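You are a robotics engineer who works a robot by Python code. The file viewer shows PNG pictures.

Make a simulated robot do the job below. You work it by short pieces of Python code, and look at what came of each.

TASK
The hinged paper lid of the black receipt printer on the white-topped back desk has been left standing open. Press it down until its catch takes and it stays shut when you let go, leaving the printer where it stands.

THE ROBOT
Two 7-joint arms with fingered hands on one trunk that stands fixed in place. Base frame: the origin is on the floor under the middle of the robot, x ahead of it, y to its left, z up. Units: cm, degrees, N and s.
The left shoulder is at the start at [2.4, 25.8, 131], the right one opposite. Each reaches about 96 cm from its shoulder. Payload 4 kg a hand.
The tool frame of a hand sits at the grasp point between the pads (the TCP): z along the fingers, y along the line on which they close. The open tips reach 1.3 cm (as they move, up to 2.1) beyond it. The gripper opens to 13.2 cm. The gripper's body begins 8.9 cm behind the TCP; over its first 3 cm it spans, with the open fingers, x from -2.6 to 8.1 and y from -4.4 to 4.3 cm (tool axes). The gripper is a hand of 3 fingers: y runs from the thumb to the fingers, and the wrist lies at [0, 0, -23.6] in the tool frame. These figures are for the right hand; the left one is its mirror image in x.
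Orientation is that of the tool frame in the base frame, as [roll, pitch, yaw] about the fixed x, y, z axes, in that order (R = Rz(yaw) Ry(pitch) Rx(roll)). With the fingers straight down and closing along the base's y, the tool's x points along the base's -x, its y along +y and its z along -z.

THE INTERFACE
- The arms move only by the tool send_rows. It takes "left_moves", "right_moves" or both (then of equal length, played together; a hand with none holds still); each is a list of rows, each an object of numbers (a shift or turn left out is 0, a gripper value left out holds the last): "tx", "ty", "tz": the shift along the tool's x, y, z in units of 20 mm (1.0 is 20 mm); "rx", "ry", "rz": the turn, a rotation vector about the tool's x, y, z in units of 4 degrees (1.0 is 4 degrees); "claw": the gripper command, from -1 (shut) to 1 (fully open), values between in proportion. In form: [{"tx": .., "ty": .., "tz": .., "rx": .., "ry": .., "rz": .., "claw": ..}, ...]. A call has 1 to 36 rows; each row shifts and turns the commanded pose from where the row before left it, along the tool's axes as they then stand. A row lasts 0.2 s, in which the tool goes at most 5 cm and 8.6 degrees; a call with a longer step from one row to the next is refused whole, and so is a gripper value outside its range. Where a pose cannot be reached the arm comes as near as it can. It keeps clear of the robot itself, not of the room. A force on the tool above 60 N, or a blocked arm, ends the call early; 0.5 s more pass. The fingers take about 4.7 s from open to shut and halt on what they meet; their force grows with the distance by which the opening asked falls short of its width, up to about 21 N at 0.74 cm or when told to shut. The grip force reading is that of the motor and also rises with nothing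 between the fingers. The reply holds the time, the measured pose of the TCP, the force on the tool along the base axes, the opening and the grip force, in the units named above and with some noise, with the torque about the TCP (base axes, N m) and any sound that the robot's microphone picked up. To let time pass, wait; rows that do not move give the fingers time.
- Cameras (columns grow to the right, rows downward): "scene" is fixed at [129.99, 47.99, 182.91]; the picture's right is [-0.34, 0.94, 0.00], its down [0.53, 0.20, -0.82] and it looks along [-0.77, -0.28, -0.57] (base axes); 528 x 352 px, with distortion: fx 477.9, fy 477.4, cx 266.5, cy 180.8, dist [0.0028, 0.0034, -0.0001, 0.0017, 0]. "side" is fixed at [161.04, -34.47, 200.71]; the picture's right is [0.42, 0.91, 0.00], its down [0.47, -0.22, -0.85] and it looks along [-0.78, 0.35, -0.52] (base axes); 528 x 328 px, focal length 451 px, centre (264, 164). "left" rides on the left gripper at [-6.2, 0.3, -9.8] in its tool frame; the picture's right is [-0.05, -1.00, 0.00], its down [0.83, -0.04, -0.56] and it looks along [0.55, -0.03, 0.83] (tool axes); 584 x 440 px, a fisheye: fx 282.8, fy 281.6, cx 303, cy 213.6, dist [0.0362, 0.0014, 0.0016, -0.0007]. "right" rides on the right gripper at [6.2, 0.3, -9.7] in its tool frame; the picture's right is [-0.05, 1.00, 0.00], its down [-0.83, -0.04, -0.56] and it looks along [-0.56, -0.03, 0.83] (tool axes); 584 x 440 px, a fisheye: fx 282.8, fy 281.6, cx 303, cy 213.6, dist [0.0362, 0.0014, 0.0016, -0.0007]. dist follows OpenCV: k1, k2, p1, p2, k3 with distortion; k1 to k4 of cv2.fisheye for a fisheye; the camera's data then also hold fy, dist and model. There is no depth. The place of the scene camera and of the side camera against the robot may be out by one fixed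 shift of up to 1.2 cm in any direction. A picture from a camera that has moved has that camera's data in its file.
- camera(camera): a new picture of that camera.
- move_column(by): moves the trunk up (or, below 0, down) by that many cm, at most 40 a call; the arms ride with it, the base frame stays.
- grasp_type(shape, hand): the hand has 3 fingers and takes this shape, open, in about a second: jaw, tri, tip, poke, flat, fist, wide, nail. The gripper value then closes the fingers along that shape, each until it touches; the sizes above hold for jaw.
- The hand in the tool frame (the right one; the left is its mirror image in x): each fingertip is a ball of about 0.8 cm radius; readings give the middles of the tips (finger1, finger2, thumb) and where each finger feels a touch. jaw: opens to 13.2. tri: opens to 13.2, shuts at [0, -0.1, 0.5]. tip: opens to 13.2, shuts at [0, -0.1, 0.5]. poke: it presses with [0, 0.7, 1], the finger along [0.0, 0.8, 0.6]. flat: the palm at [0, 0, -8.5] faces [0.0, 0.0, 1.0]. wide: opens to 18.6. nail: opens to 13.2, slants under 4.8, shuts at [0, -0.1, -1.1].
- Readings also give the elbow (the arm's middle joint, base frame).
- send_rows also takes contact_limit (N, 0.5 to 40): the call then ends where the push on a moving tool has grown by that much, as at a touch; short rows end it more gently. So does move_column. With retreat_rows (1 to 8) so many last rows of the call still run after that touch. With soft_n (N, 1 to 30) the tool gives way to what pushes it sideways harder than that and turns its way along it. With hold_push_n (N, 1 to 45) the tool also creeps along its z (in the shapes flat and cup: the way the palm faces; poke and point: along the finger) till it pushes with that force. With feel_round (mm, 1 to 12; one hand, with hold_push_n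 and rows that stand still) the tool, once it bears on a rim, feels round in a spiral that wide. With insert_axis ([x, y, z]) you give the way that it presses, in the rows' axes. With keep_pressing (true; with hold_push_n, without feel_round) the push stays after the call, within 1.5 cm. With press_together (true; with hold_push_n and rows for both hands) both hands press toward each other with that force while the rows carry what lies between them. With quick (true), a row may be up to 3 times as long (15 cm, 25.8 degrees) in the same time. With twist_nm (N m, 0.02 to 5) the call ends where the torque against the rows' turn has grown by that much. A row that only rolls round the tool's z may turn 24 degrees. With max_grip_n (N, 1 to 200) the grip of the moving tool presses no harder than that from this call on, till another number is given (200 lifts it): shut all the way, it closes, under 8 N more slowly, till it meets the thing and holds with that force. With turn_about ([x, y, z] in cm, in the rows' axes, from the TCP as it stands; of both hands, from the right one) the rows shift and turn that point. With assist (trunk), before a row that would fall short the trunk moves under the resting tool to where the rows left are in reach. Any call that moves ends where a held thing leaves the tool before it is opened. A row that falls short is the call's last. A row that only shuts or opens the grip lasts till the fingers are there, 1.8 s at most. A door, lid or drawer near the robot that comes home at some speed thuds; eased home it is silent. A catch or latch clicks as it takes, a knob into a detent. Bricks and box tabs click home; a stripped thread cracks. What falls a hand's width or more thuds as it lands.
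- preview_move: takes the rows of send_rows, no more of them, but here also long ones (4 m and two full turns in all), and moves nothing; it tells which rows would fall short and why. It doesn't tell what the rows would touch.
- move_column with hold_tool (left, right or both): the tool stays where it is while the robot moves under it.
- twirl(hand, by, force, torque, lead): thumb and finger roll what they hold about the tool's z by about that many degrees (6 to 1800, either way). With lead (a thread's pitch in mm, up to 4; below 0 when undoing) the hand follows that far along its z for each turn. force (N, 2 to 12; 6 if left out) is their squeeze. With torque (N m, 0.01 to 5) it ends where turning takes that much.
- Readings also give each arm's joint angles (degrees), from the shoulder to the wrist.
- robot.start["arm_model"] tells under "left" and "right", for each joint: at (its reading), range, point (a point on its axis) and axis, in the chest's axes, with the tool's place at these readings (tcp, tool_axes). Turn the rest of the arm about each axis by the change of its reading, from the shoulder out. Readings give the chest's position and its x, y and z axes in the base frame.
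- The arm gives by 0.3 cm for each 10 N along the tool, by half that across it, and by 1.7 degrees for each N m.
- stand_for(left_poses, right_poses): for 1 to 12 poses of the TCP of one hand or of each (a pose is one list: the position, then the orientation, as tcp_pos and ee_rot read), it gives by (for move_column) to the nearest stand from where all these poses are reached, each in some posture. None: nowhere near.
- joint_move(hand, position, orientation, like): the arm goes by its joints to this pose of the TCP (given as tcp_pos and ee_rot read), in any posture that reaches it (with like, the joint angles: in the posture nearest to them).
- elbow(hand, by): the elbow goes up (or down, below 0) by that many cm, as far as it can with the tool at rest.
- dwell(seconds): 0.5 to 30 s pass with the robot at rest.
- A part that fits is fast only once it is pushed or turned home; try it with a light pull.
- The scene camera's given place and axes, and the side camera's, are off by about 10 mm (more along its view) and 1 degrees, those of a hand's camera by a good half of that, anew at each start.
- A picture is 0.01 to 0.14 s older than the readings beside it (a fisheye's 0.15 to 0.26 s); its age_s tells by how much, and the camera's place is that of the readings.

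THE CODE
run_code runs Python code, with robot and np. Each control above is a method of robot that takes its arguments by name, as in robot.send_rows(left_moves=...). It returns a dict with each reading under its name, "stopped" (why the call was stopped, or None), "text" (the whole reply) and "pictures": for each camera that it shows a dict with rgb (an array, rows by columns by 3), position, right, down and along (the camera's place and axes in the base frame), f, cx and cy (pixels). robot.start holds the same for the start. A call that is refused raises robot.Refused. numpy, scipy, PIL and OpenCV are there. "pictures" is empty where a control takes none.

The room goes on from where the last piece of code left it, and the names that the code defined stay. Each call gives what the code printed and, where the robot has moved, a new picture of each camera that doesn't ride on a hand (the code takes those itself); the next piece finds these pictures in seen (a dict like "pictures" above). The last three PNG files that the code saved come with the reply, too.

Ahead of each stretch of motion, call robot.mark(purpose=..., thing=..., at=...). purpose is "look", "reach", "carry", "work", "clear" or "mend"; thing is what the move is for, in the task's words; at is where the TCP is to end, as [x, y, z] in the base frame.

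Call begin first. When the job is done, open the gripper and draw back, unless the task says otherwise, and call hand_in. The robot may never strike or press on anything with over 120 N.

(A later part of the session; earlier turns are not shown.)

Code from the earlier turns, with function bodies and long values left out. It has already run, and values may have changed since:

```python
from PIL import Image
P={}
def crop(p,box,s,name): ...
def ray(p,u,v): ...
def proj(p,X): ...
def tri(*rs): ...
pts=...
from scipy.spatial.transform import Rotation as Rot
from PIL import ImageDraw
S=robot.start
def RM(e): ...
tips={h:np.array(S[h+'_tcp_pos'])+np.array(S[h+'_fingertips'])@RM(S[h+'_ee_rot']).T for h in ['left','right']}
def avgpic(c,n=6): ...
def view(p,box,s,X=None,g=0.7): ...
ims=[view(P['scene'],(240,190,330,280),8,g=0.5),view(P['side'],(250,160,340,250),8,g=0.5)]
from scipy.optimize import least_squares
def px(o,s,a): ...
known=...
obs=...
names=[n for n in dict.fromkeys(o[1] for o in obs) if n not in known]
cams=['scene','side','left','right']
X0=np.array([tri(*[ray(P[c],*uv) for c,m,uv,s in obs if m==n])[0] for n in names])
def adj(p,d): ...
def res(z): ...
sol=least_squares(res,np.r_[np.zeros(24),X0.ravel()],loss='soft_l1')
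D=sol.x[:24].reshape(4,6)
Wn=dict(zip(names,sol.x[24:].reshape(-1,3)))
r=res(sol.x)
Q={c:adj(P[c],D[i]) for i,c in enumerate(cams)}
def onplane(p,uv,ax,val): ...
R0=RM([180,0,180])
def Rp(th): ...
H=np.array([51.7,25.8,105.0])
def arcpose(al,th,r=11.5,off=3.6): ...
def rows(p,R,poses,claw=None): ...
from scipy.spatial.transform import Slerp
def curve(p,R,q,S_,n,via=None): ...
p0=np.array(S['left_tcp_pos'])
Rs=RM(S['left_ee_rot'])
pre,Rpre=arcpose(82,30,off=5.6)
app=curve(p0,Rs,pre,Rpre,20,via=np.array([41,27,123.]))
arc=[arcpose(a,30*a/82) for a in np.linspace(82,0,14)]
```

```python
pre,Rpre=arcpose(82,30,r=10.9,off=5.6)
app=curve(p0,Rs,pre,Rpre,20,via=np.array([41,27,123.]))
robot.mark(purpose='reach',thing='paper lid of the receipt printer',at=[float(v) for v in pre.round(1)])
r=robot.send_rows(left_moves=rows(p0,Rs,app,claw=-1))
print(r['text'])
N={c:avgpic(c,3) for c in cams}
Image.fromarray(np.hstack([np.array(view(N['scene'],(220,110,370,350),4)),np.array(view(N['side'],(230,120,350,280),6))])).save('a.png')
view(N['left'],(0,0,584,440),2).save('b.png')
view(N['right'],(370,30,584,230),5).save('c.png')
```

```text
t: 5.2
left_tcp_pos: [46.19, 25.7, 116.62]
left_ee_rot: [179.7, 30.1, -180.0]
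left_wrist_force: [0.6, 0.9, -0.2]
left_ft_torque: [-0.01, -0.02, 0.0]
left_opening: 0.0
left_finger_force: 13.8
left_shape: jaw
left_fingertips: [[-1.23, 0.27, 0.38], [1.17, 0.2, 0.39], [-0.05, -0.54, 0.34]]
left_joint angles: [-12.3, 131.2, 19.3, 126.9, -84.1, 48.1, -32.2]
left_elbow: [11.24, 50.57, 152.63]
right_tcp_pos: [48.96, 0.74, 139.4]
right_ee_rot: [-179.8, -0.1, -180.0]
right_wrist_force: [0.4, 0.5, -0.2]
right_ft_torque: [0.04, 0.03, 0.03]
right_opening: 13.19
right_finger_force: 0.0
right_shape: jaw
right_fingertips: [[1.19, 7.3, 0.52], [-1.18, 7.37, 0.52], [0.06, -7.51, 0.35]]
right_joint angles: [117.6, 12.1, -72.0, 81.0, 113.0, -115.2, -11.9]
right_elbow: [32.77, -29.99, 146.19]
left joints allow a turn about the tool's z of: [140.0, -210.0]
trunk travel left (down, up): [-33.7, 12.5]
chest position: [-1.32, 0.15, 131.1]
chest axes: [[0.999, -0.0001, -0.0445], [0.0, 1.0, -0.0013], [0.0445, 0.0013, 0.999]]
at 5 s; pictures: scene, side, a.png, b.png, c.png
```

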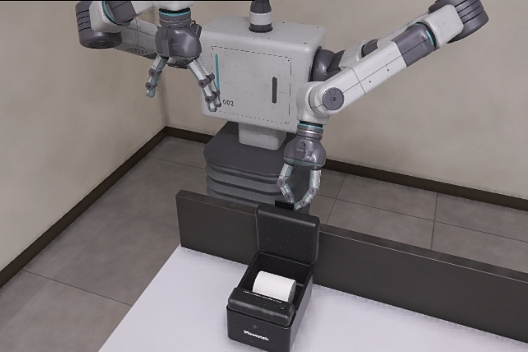

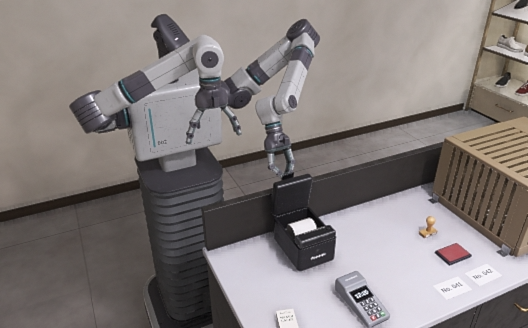

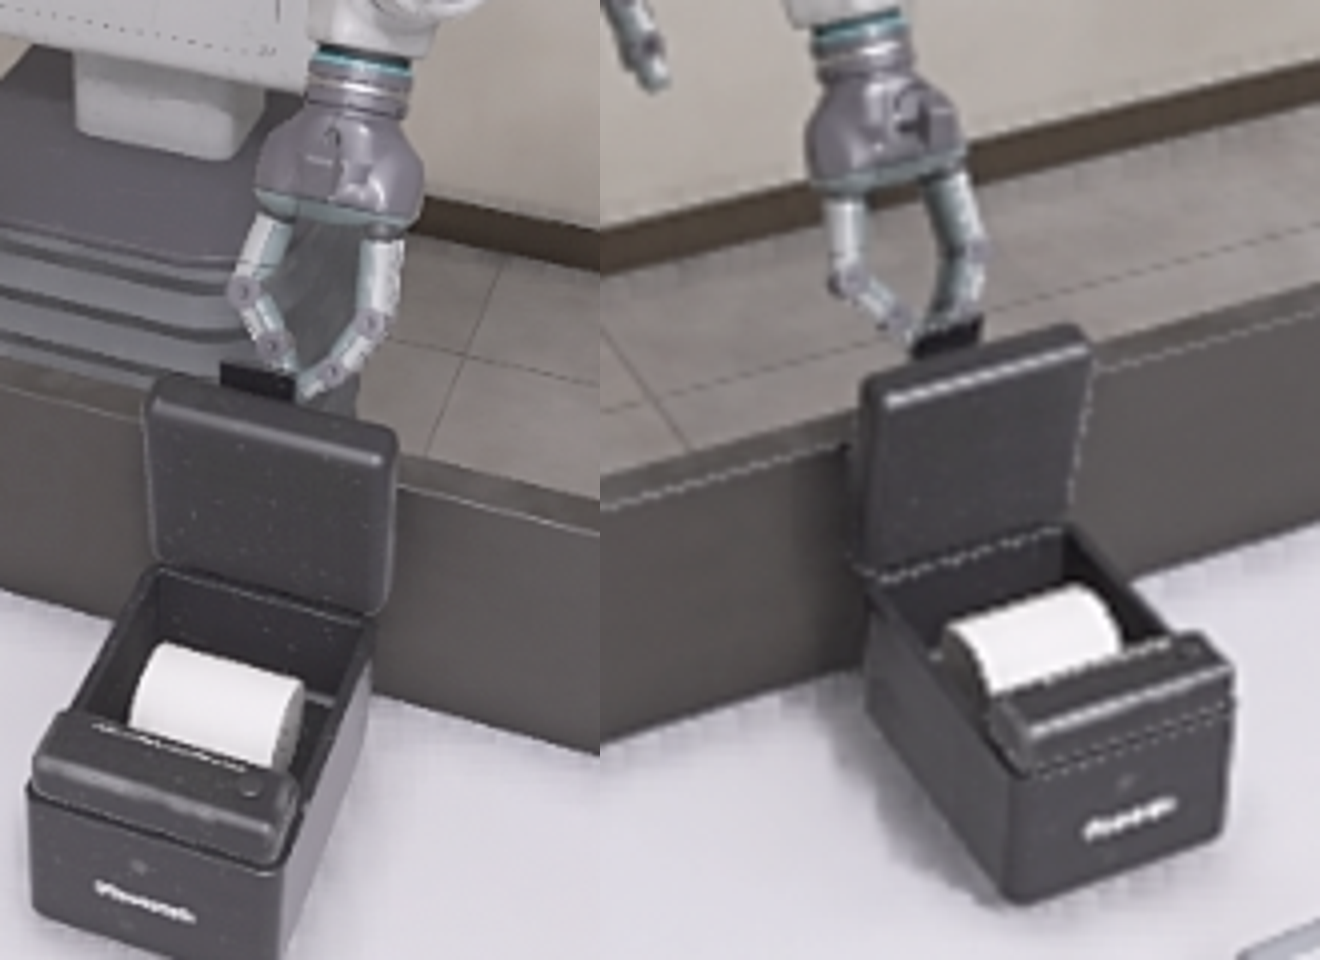

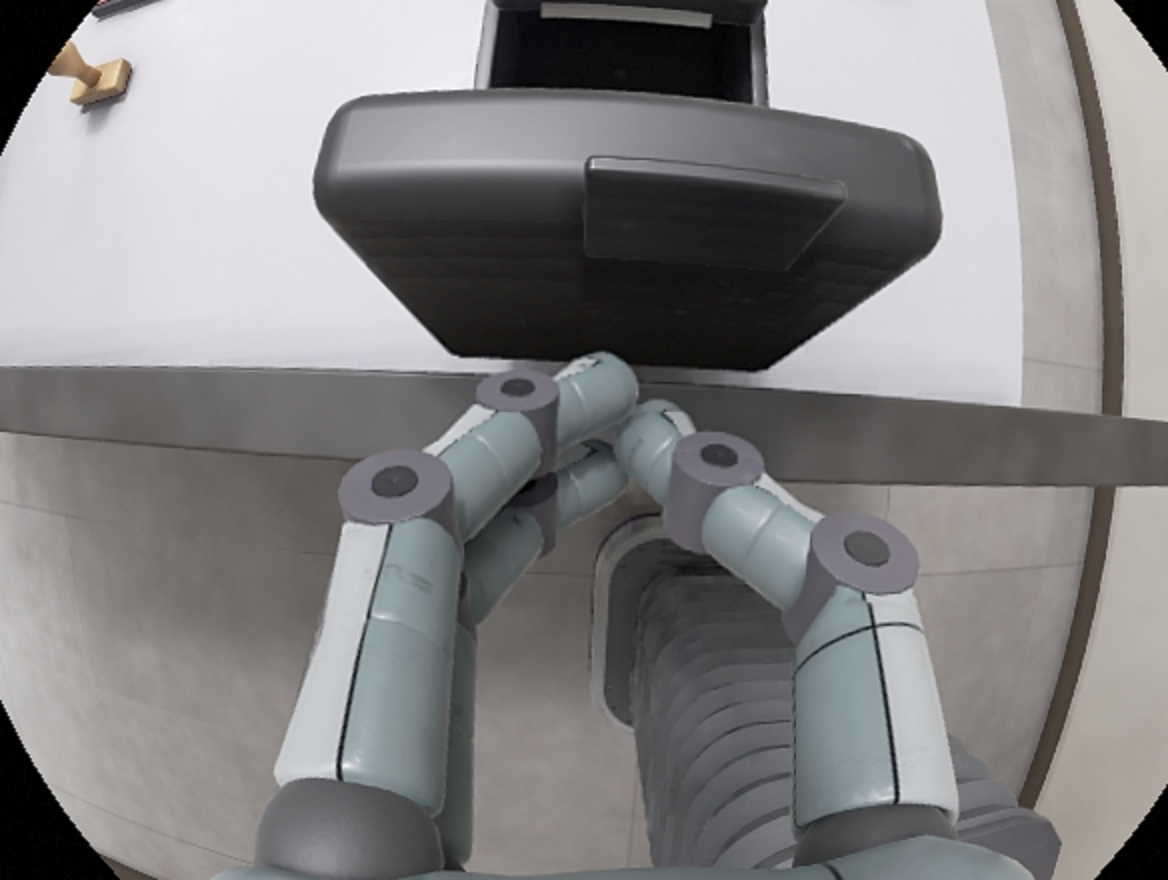

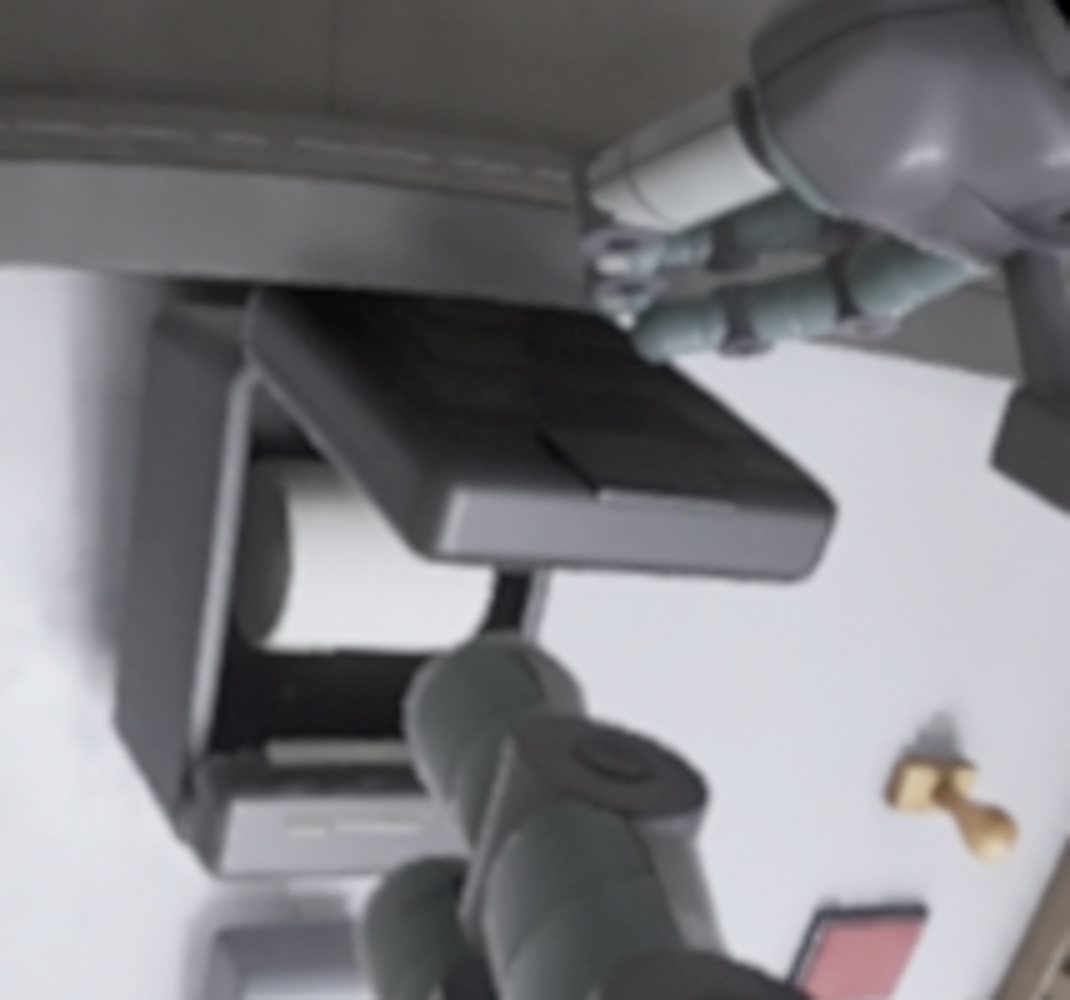

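```python
path=[arcpose(82,30,r=10.9,off=4.6)]+[arcpose(a,30*(a-8)/74,r=10.9) for a in np.linspace(82,8,16)]
robot.mark(purpose='work',thing='paper lid of the receipt printer',at=[float(v) for v in path[-1][0].round(1)])
r=robot.send_rows(left_moves=rows(pre,Rpre,path),contact_limit=6)
print(r['stopped']);print(r['text'])
def look():
    N={c:avgpic(c,3) for c in cams}
    Image.fromarray(np.hstack([np.array(view(N['scene'],(210,192,340,352),6)),np.array(view(N['side'],(255,160,355,280),8))])).save('a.png')
    view(N['left'],(0,0,584,440),2).save('b.png')
    view(N['right'],(370,30,584,230),5).save('c.png')
    return N
N1=look()
```

```text
None
t: 12.4
left_tcp_pos: [60.8, 25.75, 110.7]
left_ee_rot: [-179.8, -0.1, -179.9]
left_wrist_force: [0.4, 0.2, -0.3]
left_ft_torque: [0.02, -0.02, -0.01]
left_opening: 0.0
left_finger_force: 3.4
left_shape: jaw
left_fingertips: [[-1.29, 0.28, 0.49], [1.21, 0.27, 0.51], [-0.05, -0.54, 0.34]]
left_joint angles: [-55.3, 146.2, 40.2, 73.9, -54.5, 71.6, -67.6]
left_elbow: [28.65, 43.07, 144.52]
right_tcp_pos: [49.02, 0.77, 139.39]
right_ee_rot: [-179.8, -0.1, -180.0]
right_wrist_force: [0.2, -0.1, -0.7]
right_ft_torque: [-0.02, 0.02, -0.01]
right_opening: 13.19
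right_finger_force: 0.0
right_shape: jaw
right_fingertips: [[1.19, 7.3, 0.52], [-1.18, 7.37, 0.52], [0.06, -7.51, 0.35]]
right_joint angles: [117.7, 12.1, -71.9, 81.2, 113.1, -115.2, -11.6]
right_elbow: [32.77, -29.99, 146.19]
left joints allow a turn about the tool's z of: [100.0, -240.0]
trunk travel left (down, up): [-33.7, 12.5]
chest position: [-1.02, 0.03, 131.16]
chest axes: [[0.999, 0.0, -0.0458], [0.0, 1.0, -0.0013], [0.0458, 0.0013, 0.9989]]
heard: click
at 12 s; pictures: scene, side, a.png, b.png, c.png
```

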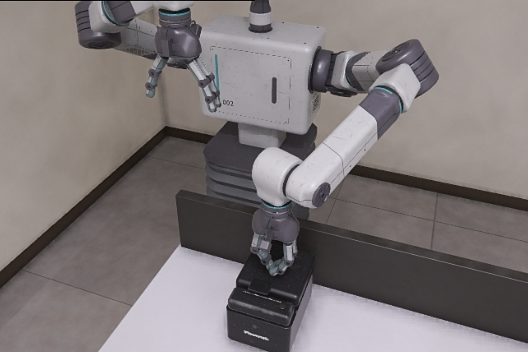

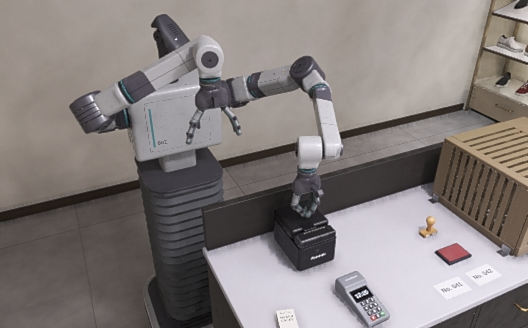

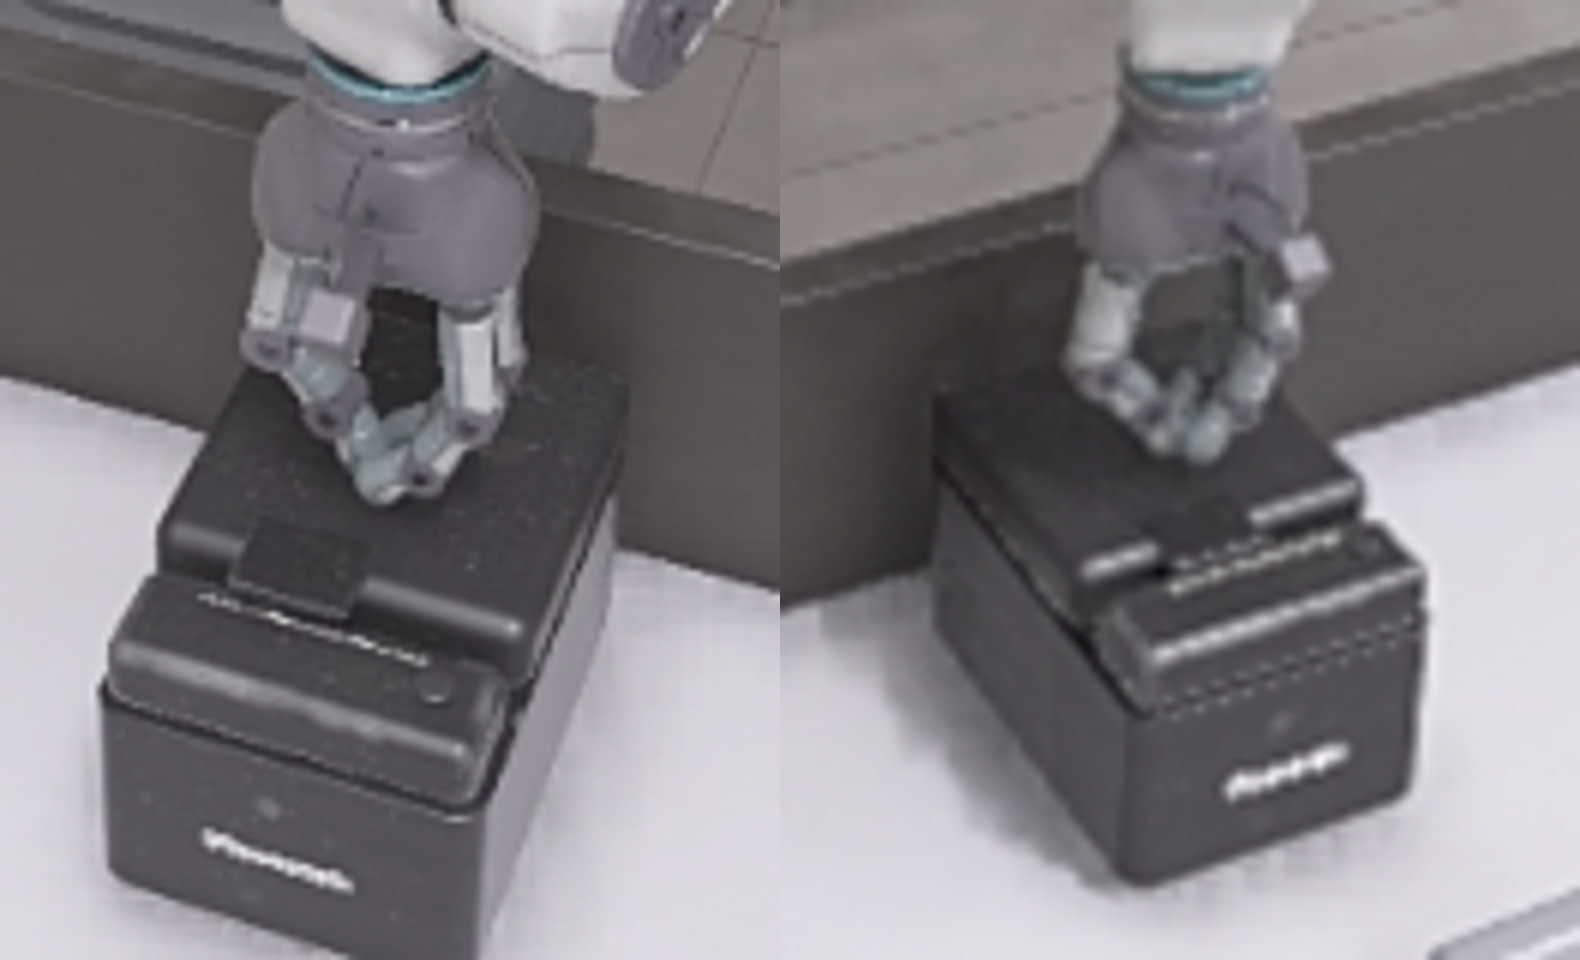

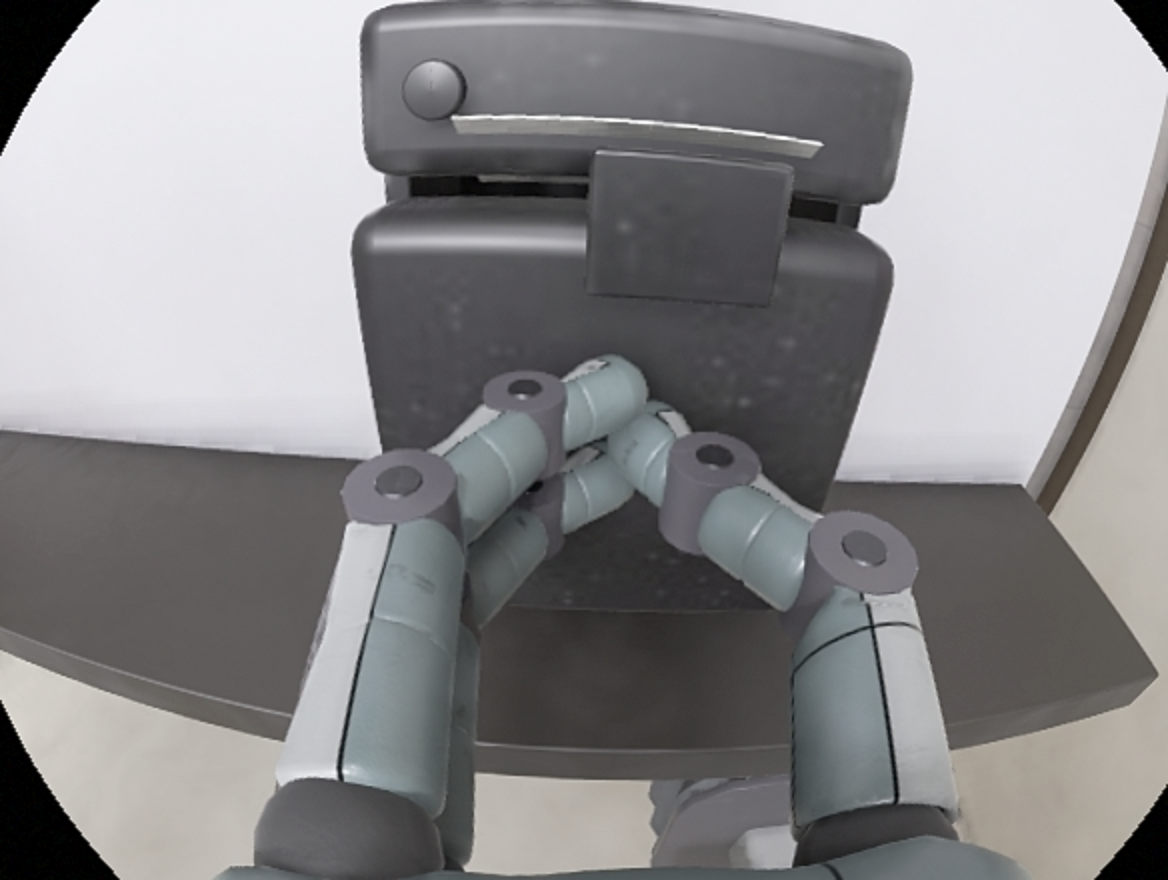

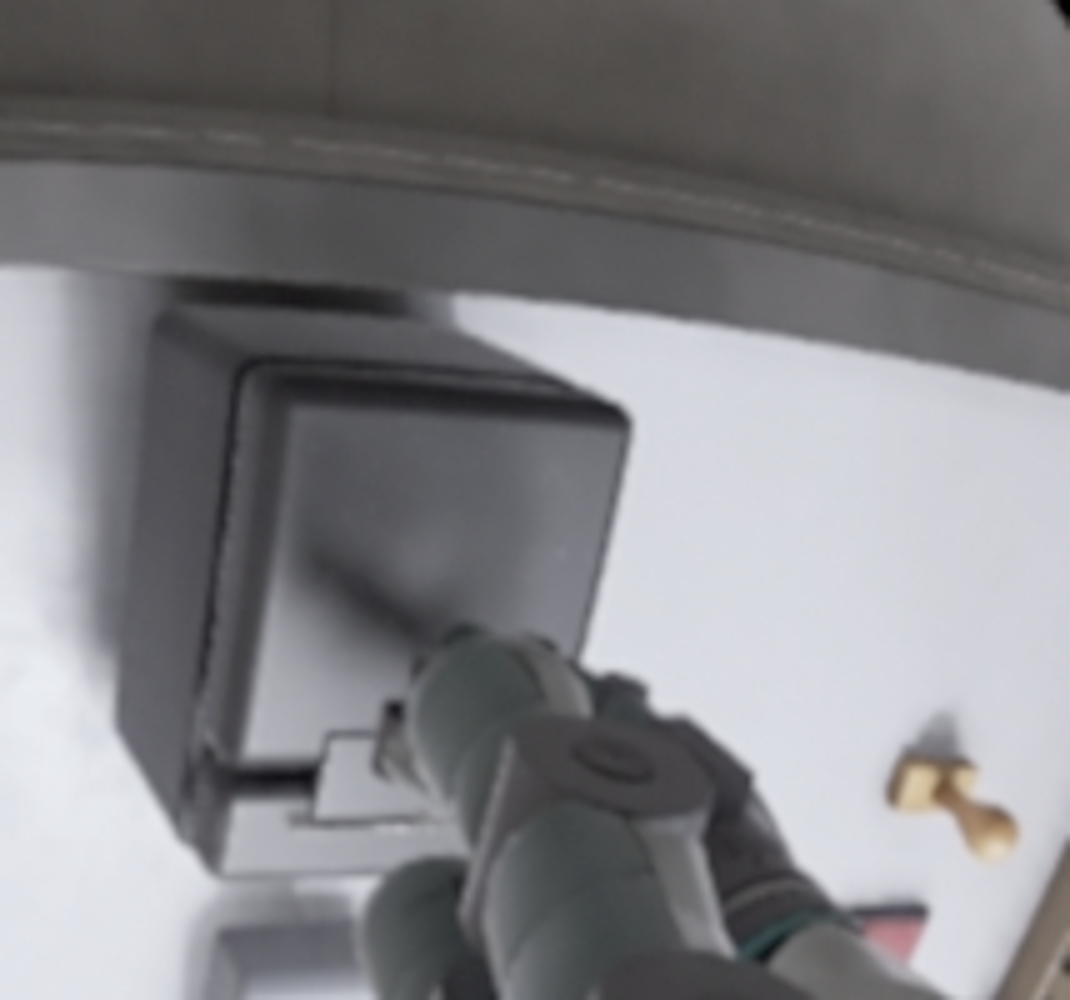

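```python
pc,Rc=path[-1]
steps=[(0.25,0.4),(0.2,0.35)]+[(0.03,0.15)]*4+[(0,0.12)]*12
pp=[];q=pc.copy()
for dx,dz in steps:
    q=q+np.array([dx,0,-dz]);pp.append((q,Rc))
robot.mark(purpose='work',thing='paper lid of the receipt printer',at=[61.4,25.8,108.9])
r=robot.send_rows(left_moves=rows(pc,Rc,pp),contact_limit=18)
print(r['stopped']);print(r['text'])
N2=look()
```

```text
stopped in row 13 (left hand): the force on the tool changed by as much as was asked; the commanded pose now lies on the row's line, as far along as the tool got
t: 15.5
left_tcp_pos: [61.35, 25.67, 109.75]
left_ee_rot: [-179.8, 0.0, -179.9]
left_wrist_force: [0.8, -0.1, 2.0]
left_ft_torque: [0.02, -0.01, 0.04]
left_opening: 0.0
left_finger_force: 21.0
left_shape: jaw
left_fingertips: [[-1.23, 0.03, 0.31], [1.17, -0.04, 0.28], [0.02, -0.31, 0.16]]
left_joint angles: [-57.6, 146.6, 41.4, 72.1, -55.2, 71.4, -67.9]
left_elbow: [29.03, 42.89, 143.87]
right_tcp_pos: [49.07, 0.66, 139.38]
right_ee_rot: [-179.8, -0.1, -180.0]
right_wrist_force: [-0.7, -0.2, 0.2]
right_ft_torque: [-0.02, 0.02, 0.01]
right_opening: 13.19
right_finger_force: 0.0
right_shape: jaw
right_fingertips: [[1.19, 7.3, 0.52], [-1.18, 7.37, 0.52], [0.06, -7.51, 0.35]]
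right_joint angles: [117.6, 12.1, -71.9, 81.2, 113.0, -115.2, -11.7]
right_elbow: [32.77, -29.99, 146.19]
left joints allow a turn about the tool's z of: [100.0, -240.0]
trunk travel left (down, up): [-33.7, 12.4]
chest position: [-1.04, -0.02, 131.18]
chest axes: [[0.999, -0.0003, -0.0454], [0.0002, 1.0, -0.001], [0.0454, 0.001, 0.999]]
stopped in row 13 (left hand): the force on the tool changed by as much as was asked; the commanded pose now lies on the row's line, as far along as the tool got
at 15 s; pictures: scene, side, a.png, b.png, c.png
```

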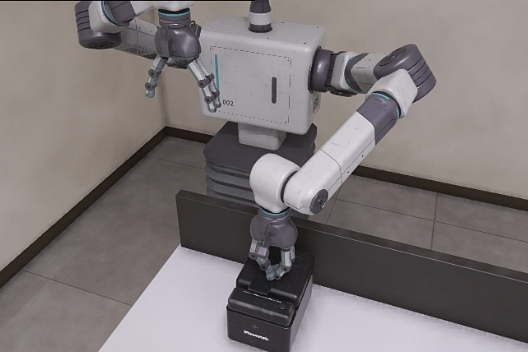

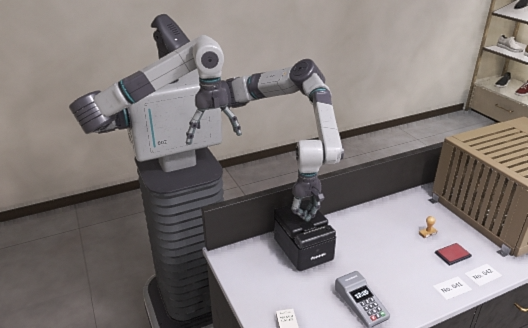

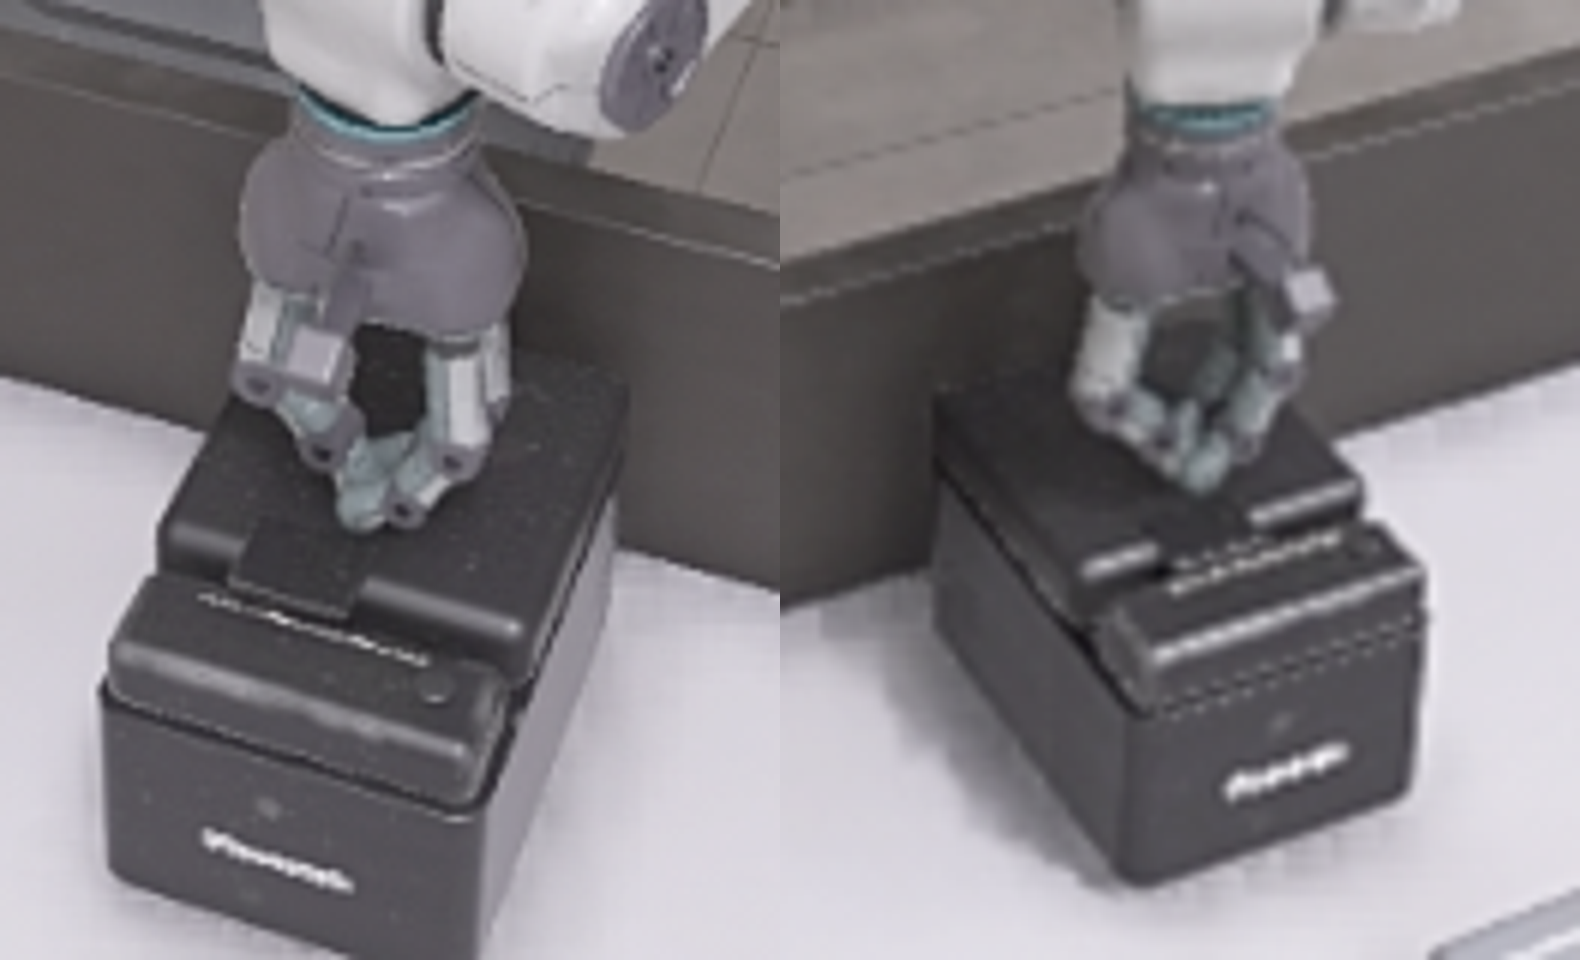

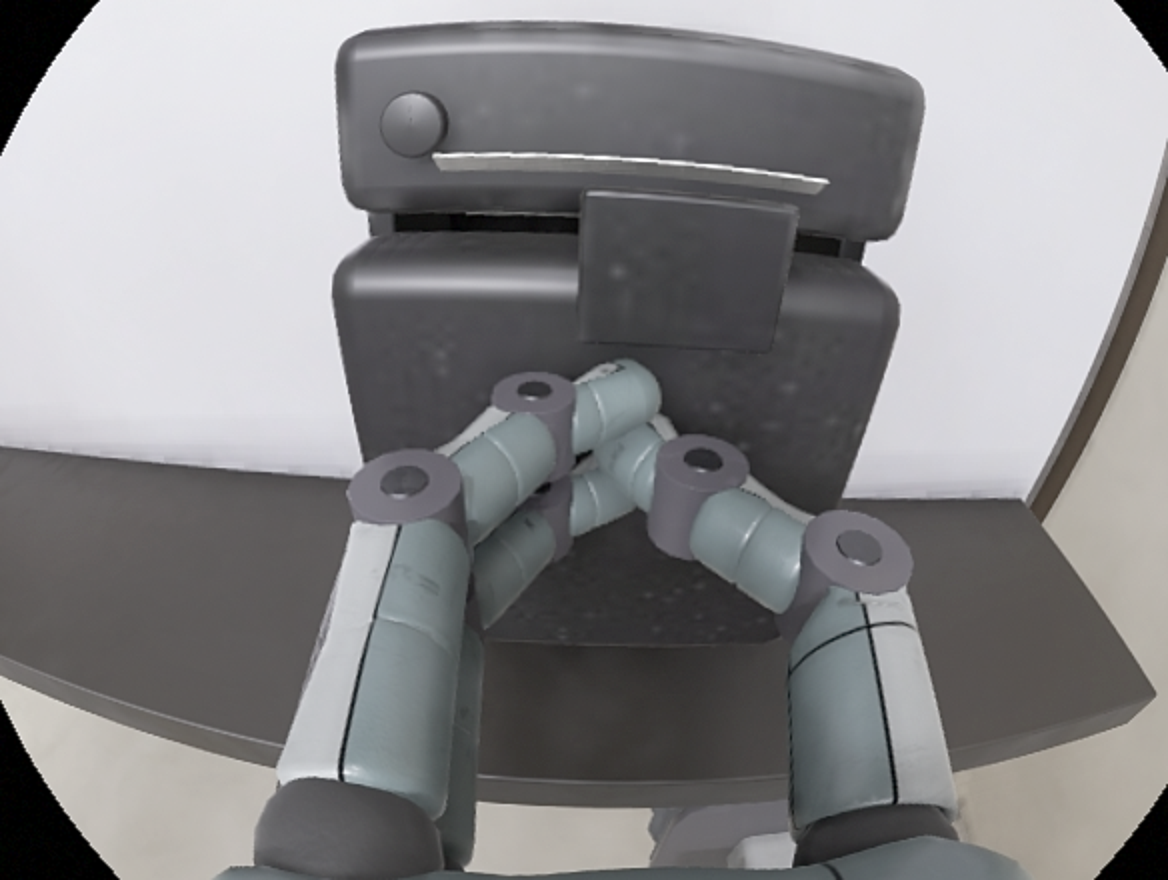

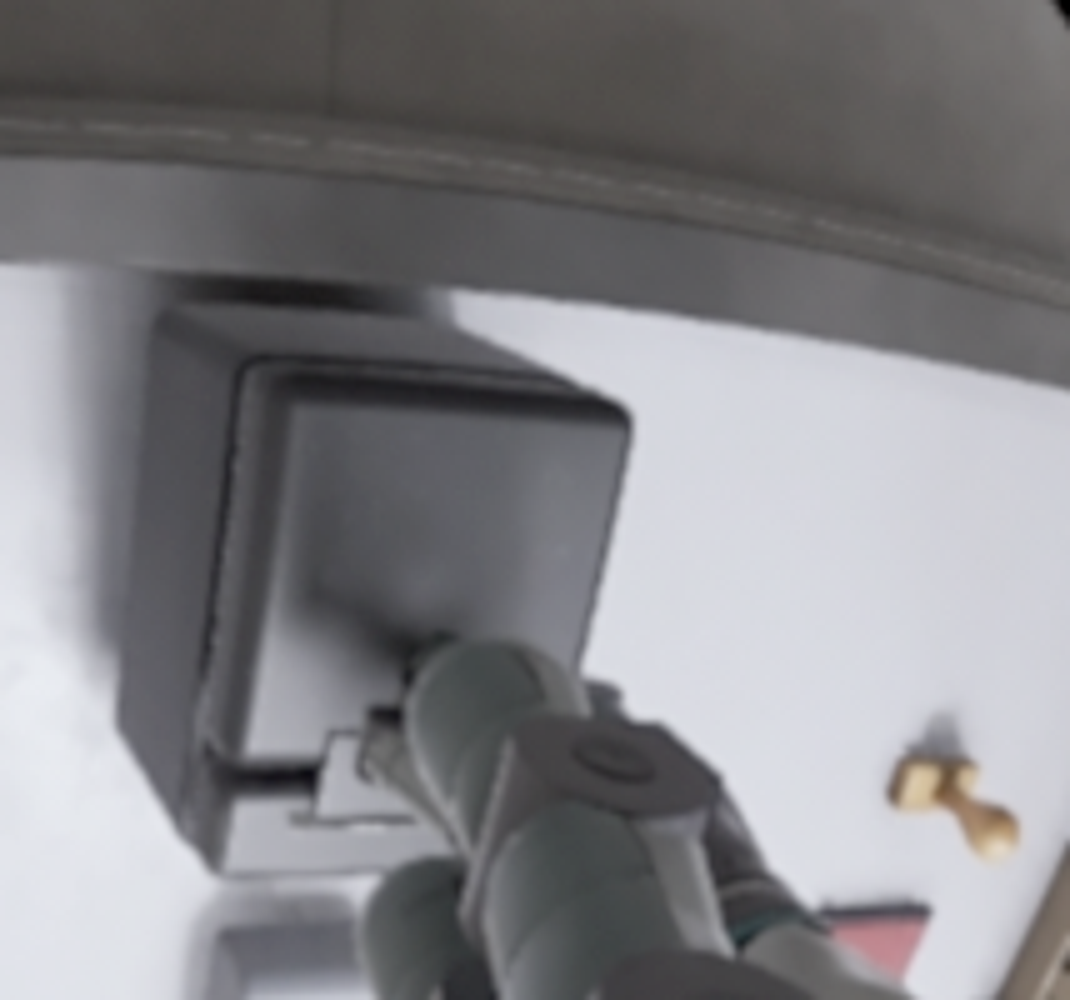

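```python
A={c:avgpic(c,12) for c in ['scene','side']}
for n,a,b in [('lid hl+',(518,628),(572,492)),('lid hl-',(175,530),(303,568)),('head hl+',(462,752),(635,573)),('head hl-',(125,655),(372,657)),('tab front -',(230,575),(390,563)),('tab front +',(350,610),(490,540))]:
    print(n,tri(ray(Q['scene'],*px((210,192),6,a)),ray(Q['side'],*px((255,160),8,b))))
Image.fromarray(np.hstack([np.array(view(A['scene'],(275,245,325,335),11,g=.5)),np.array(view(A['side'],(268,200,323,266),15,g=.5))])).save('a.png')
```

```text
lid hl+ (array([ 64.2357761 ,  31.97770202, 107.33807241]), [0.07, 0.07])
lid hl- (array([ 64.39397857,  19.4943935 , 107.77148778]), [0.11, 0.11])
head hl+ (array([ 69.52637965,  31.72018869, 107.02605333]), [0.03, 0.03])
head hl- (array([ 69.54694713,  19.81660064, 107.03708271]), [0.16, 0.16])
tab front - (array([ 66.30639586,  22.32262252, 108.48342529]), [0.07, 0.07])
tab front + (array([ 66.46806027,  26.698455  , 108.3989035 ]), [0.1, 0.1])
at 15 s; pictures: a.png
```

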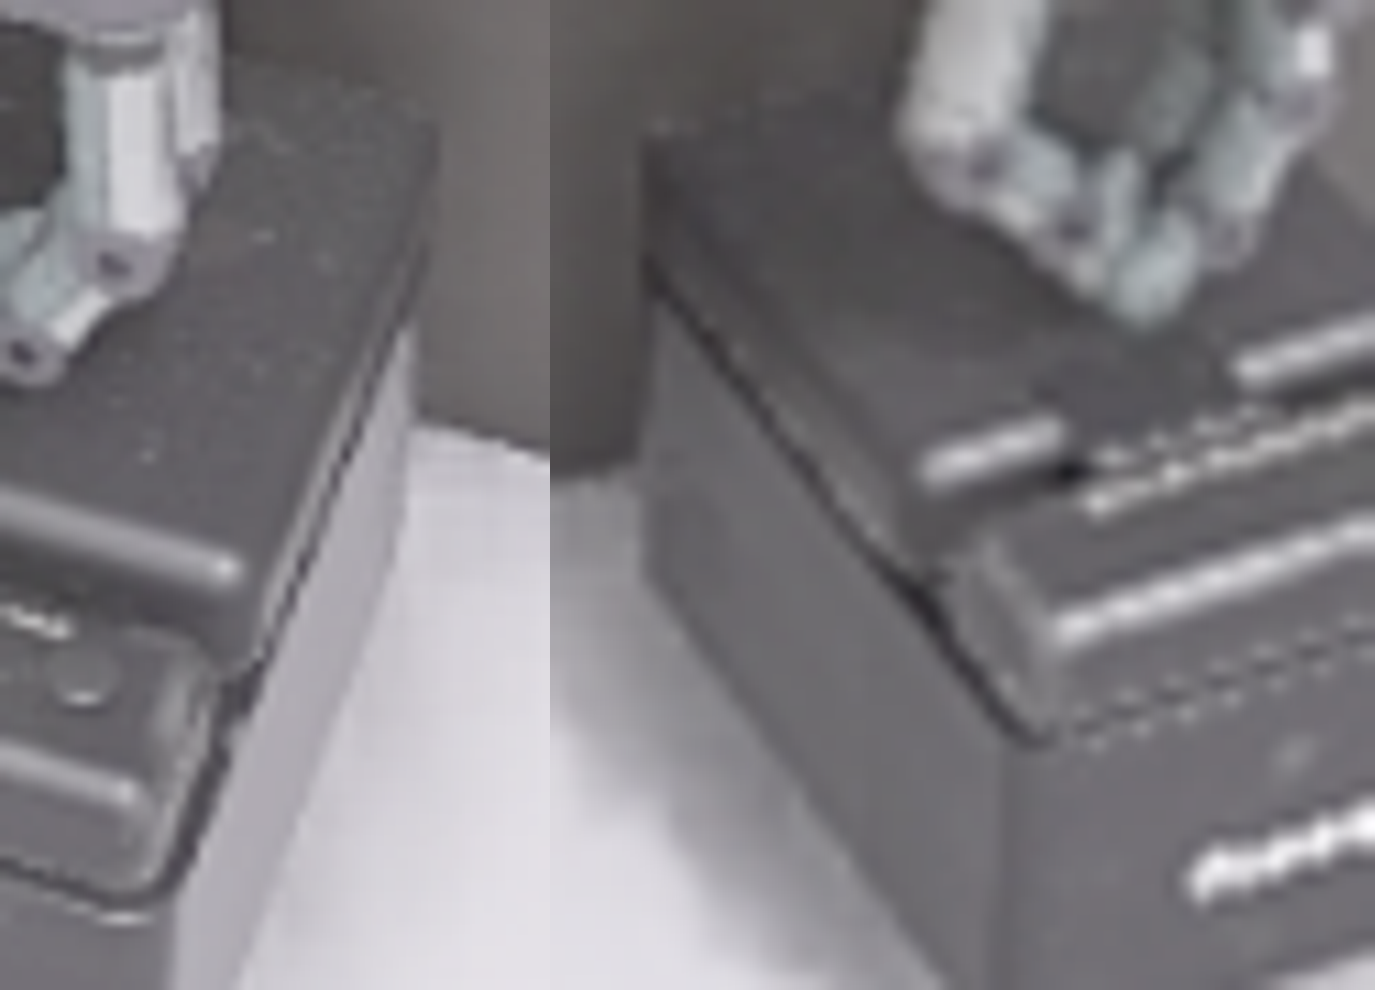

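```python
from scipy.ndimage import map_coordinates,gaussian_filter
L=avgpic('left',10)
def edgeplane(p,poly,w=4,n=40):
    g=gaussian_filter(p['rgb'].astype(float).mean(2),0.7)
    poly=np.array(poly,float)/2
    d0=ray(p,*poly[0])[1];d1=ray(p,*poly[-1])[1]
    t=np.linspace(0,1,n)[:,None];uv=proj(p,p['position']+20*((1-t)*d0+t*d1))
    tg=np.gradient(uv,axis=0);tg/=np.linalg.norm(tg,axis=1)[:,None];nr=np.stack([-tg[:,1],tg[:,0]],1)
    s=np.arange(-w,w+.01,.1);E=[]
    for a,b in zip(uv,nr):
        q=a+s[:,None]*b;v=map_coordinates(g,[q[:,1],q[:,0]],order=3);gr=np.abs(np.gradient(v));k=gr.argmax()
        m=(np.abs(s-s[k])<1.2);E.append(a+b*(s[m]*gr[m]**2).sum()/(gr[m]**2).sum())
    E=np.array(E);Dd=np.array([ray(p,*e)[1] for e in E])
    nn=np.linalg.svd(Dd)[2][-1];return nn,np.std(Dd@nn)*283,E
def un(v,ax): v=v/np.linalg.norm(v);return v*np.sign(v[ax])
def analyse(p,ed,name):
    F={k:edgeplane(p,v) for k,v in ed.items()}
    print({k:round(v[1],2) for k,v in F.items()})
    lid=un(np.cross(F['lidL'][0],F['lidR'][0]),0)
    Y=un(np.linalg.svd(np.array([np.linalg.svd(np.array([ray(p,*e)[1] for e in np.vstack([F[a][2],F[b][2]])]))[2][-1] for a,b in [('botL','botR'),('topL','topR')]]))[2][-1],1)
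    X=un(np.cross(Y,F['desk'][0]),0);Z=un(np.cross(Y,F['vert'][0]),2)
    print('lid',lid.round(4),'X',X.round(4),'Y',Y.round(4),'Z',Z.round(4))
    print('tilt vs desk edge',np.degrees(np.arcsin(lid@np.cross(X,Y))),'vs vertical',np.degrees(np.arcsin(lid@Z)))
    im=view(p,(0,0,584,440),2);d=ImageDraw.Draw(im)
    for v in F.values():
        for e in v[2]: d.ellipse((2*e[0],2*e[1],2*e[0]+2,2*e[1]+2),fill='red')
    im.save(name)
analyse(L,{'lidL':[(334,310),(361,445)],'lidR':[(896,335),(845,490)],'botL':[(20,448),(345,479)],'botR':[(860,498),(1010,499)],'topL':[(20,650),(270,746)],'topR':[(970,768),(1110,728)],'desk':[(1155,200),(1040,478)],'vert':[(1050,540),(1145,680)]},'a.png')
analyse(N1['left'],{'lidL':[(353,280),(379,440)],'lidR':[(890,295),(840,470)],'botL':[(20,432),(360,460)],'botR':[(855,483),(1005,485)],'topL':[(20,632),(270,722)],'topR':[(970,745),(1110,709)],'desk':[(1150,190),(1040,460)],'vert':[(1050,525),(1148,662)]},'b.png')
```

```text
{'lidL': np.float64(0.09), 'lidR': np.float64(0.08), 'botL': np.float64(0.11), 'botR': np.float64(0.1), 'topL': np.float64(0.26), 'topR': np.float64(0.07), 'desk': np.float64(0.04), 'vert': np.float64(0.02)}
lid [ 0.9999 -0.0057 -0.009 ] X [0.9993 0.0301 0.0206] Y [-0.0294  0.9989 -0.037 ] Z [0.0371 0.0381 0.9986]
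tilt vs desk edge -1.7719425360373584 vs vertical 1.598763233130412
{'lidL': np.float64(0.1), 'lidR': np.float64(0.07), 'botL': np.float64(0.1), 'botR': np.float64(0.12), 'topL': np.float64(0.45), 'topR': np.float64(0.07), 'desk': np.float64(0.03), 'vert': np.float64(0.02)}
lid [ 0.9999 -0.0028 -0.0145] X [0.9993 0.0334 0.0158] Y [-0.0327  0.9984 -0.0465] Z [0.0442 0.0479 0.9979]
tilt vs desk edge -1.8270890422653971 vs vertical 1.69579949541869
at 15 s; pictures: a.png, b.png
```

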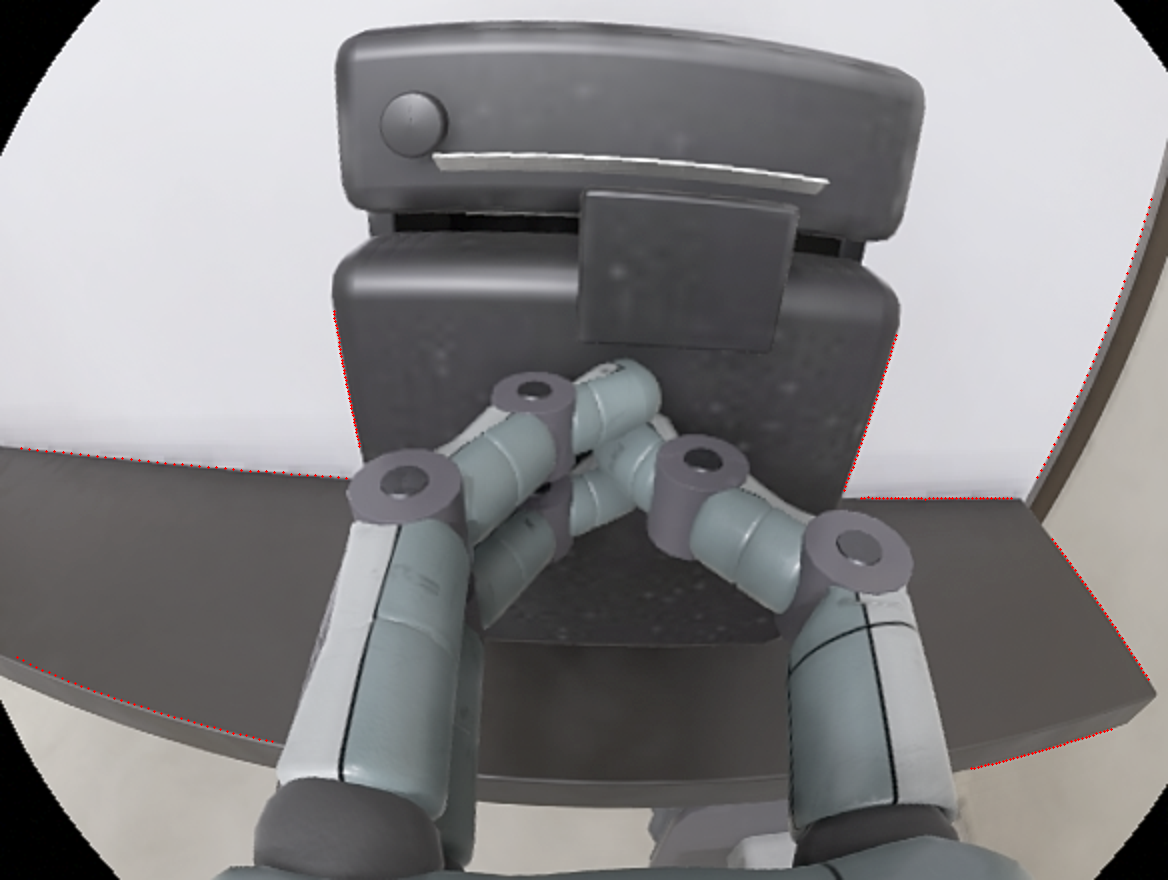

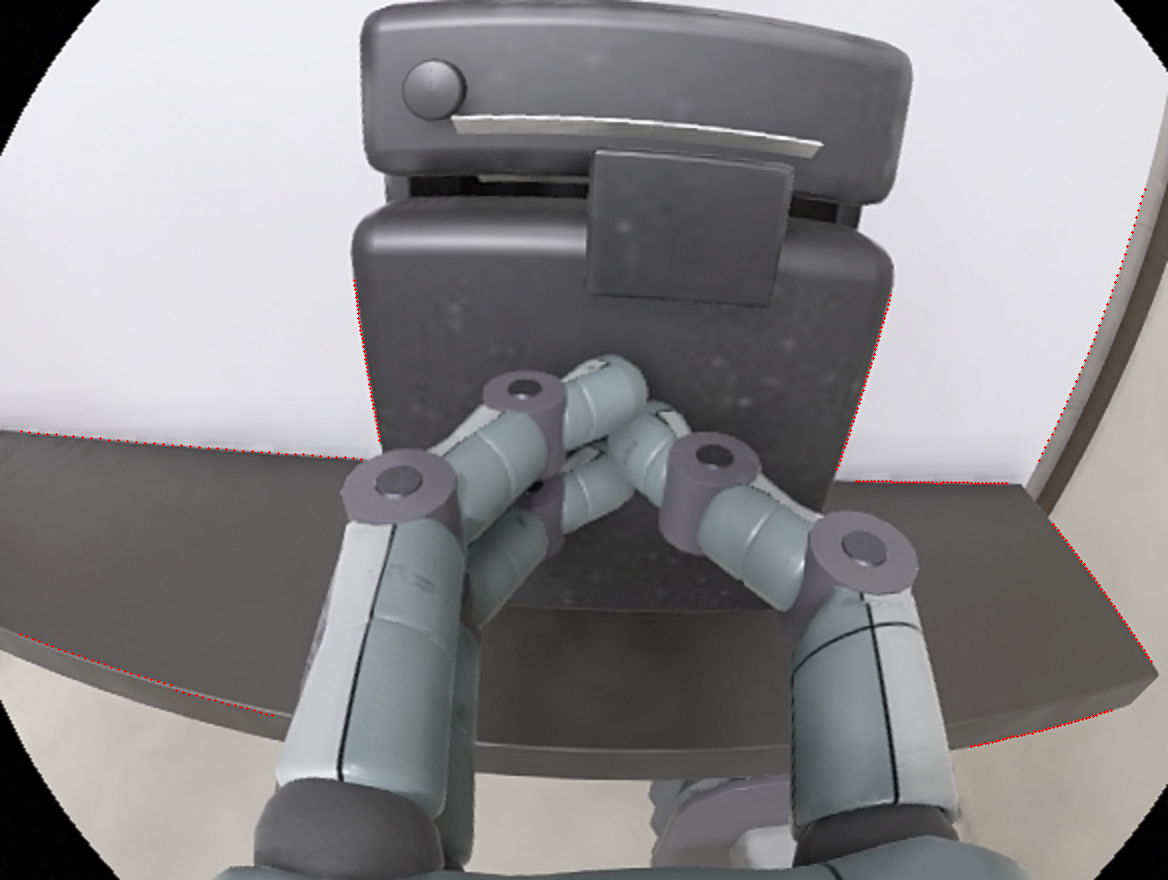

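```python
analyse(L,{'lidL':[(336,320),(361,445)],'lidR':[(894,345),(847,480)],'botL':[(20,448),(345,479)],'botR':[(860,498),(1010,499)],'topL':[(20,676),(270,770)],'topR':[(970,768),(1110,728)],'desk':[(1153,200),(1039,478)],'vert':[(1050,540),(1145,680)]},'a.png')
analyse(N1['left'],{'lidL':[(353,280),(379,440)],'lidR':[(890,295),(840,470)],'botL':[(20,432),(360,460)],'botR':[(855,483),(1005,485)],'topL':[(20,650),(270,738)],'topR':[(970,745),(1110,709)],'desk':[(1146,190),(1040,460)],'vert':[(1050,525),(1148,662)]},'b.png')
```

```text
{'lidL': np.float64(0.09), 'lidR': np.float64(0.08), 'botL': np.float64(0.11), 'botR': np.float64(0.1), 'topL': np.float64(0.07), 'topR': np.float64(0.07), 'desk': np.float64(0.04), 'vert': np.float64(0.02)}
lid [ 0.9999 -0.0062 -0.0095] X [ 1.     -0.0045 -0.0071] Y [0.0045 1.     0.0029] Z [ 0.009 -0.003  1.   ]
tilt vs desk edge -0.13513124716023803 vs vertical -0.02591422934629747
{'lidL': np.float64(0.1), 'lidR': np.float64(0.07), 'botL': np.float64(0.1), 'botR': np.float64(0.12), 'topL': np.float64(0.07), 'topR': np.float64(0.07), 'desk': np.float64(0.03), 'vert': np.float64(0.02)}
lid [ 0.9999 -0.0028 -0.0145] X [ 0.9999 -0.002  -0.0136] Y [ 0.0019  1.     -0.0028] Z [0.0147 0.0028 0.9999]
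tilt vs desk edge -0.05071025032375767 vs vertical 0.010473038518465568
at 15 s; pictures: a.png, b.png
```

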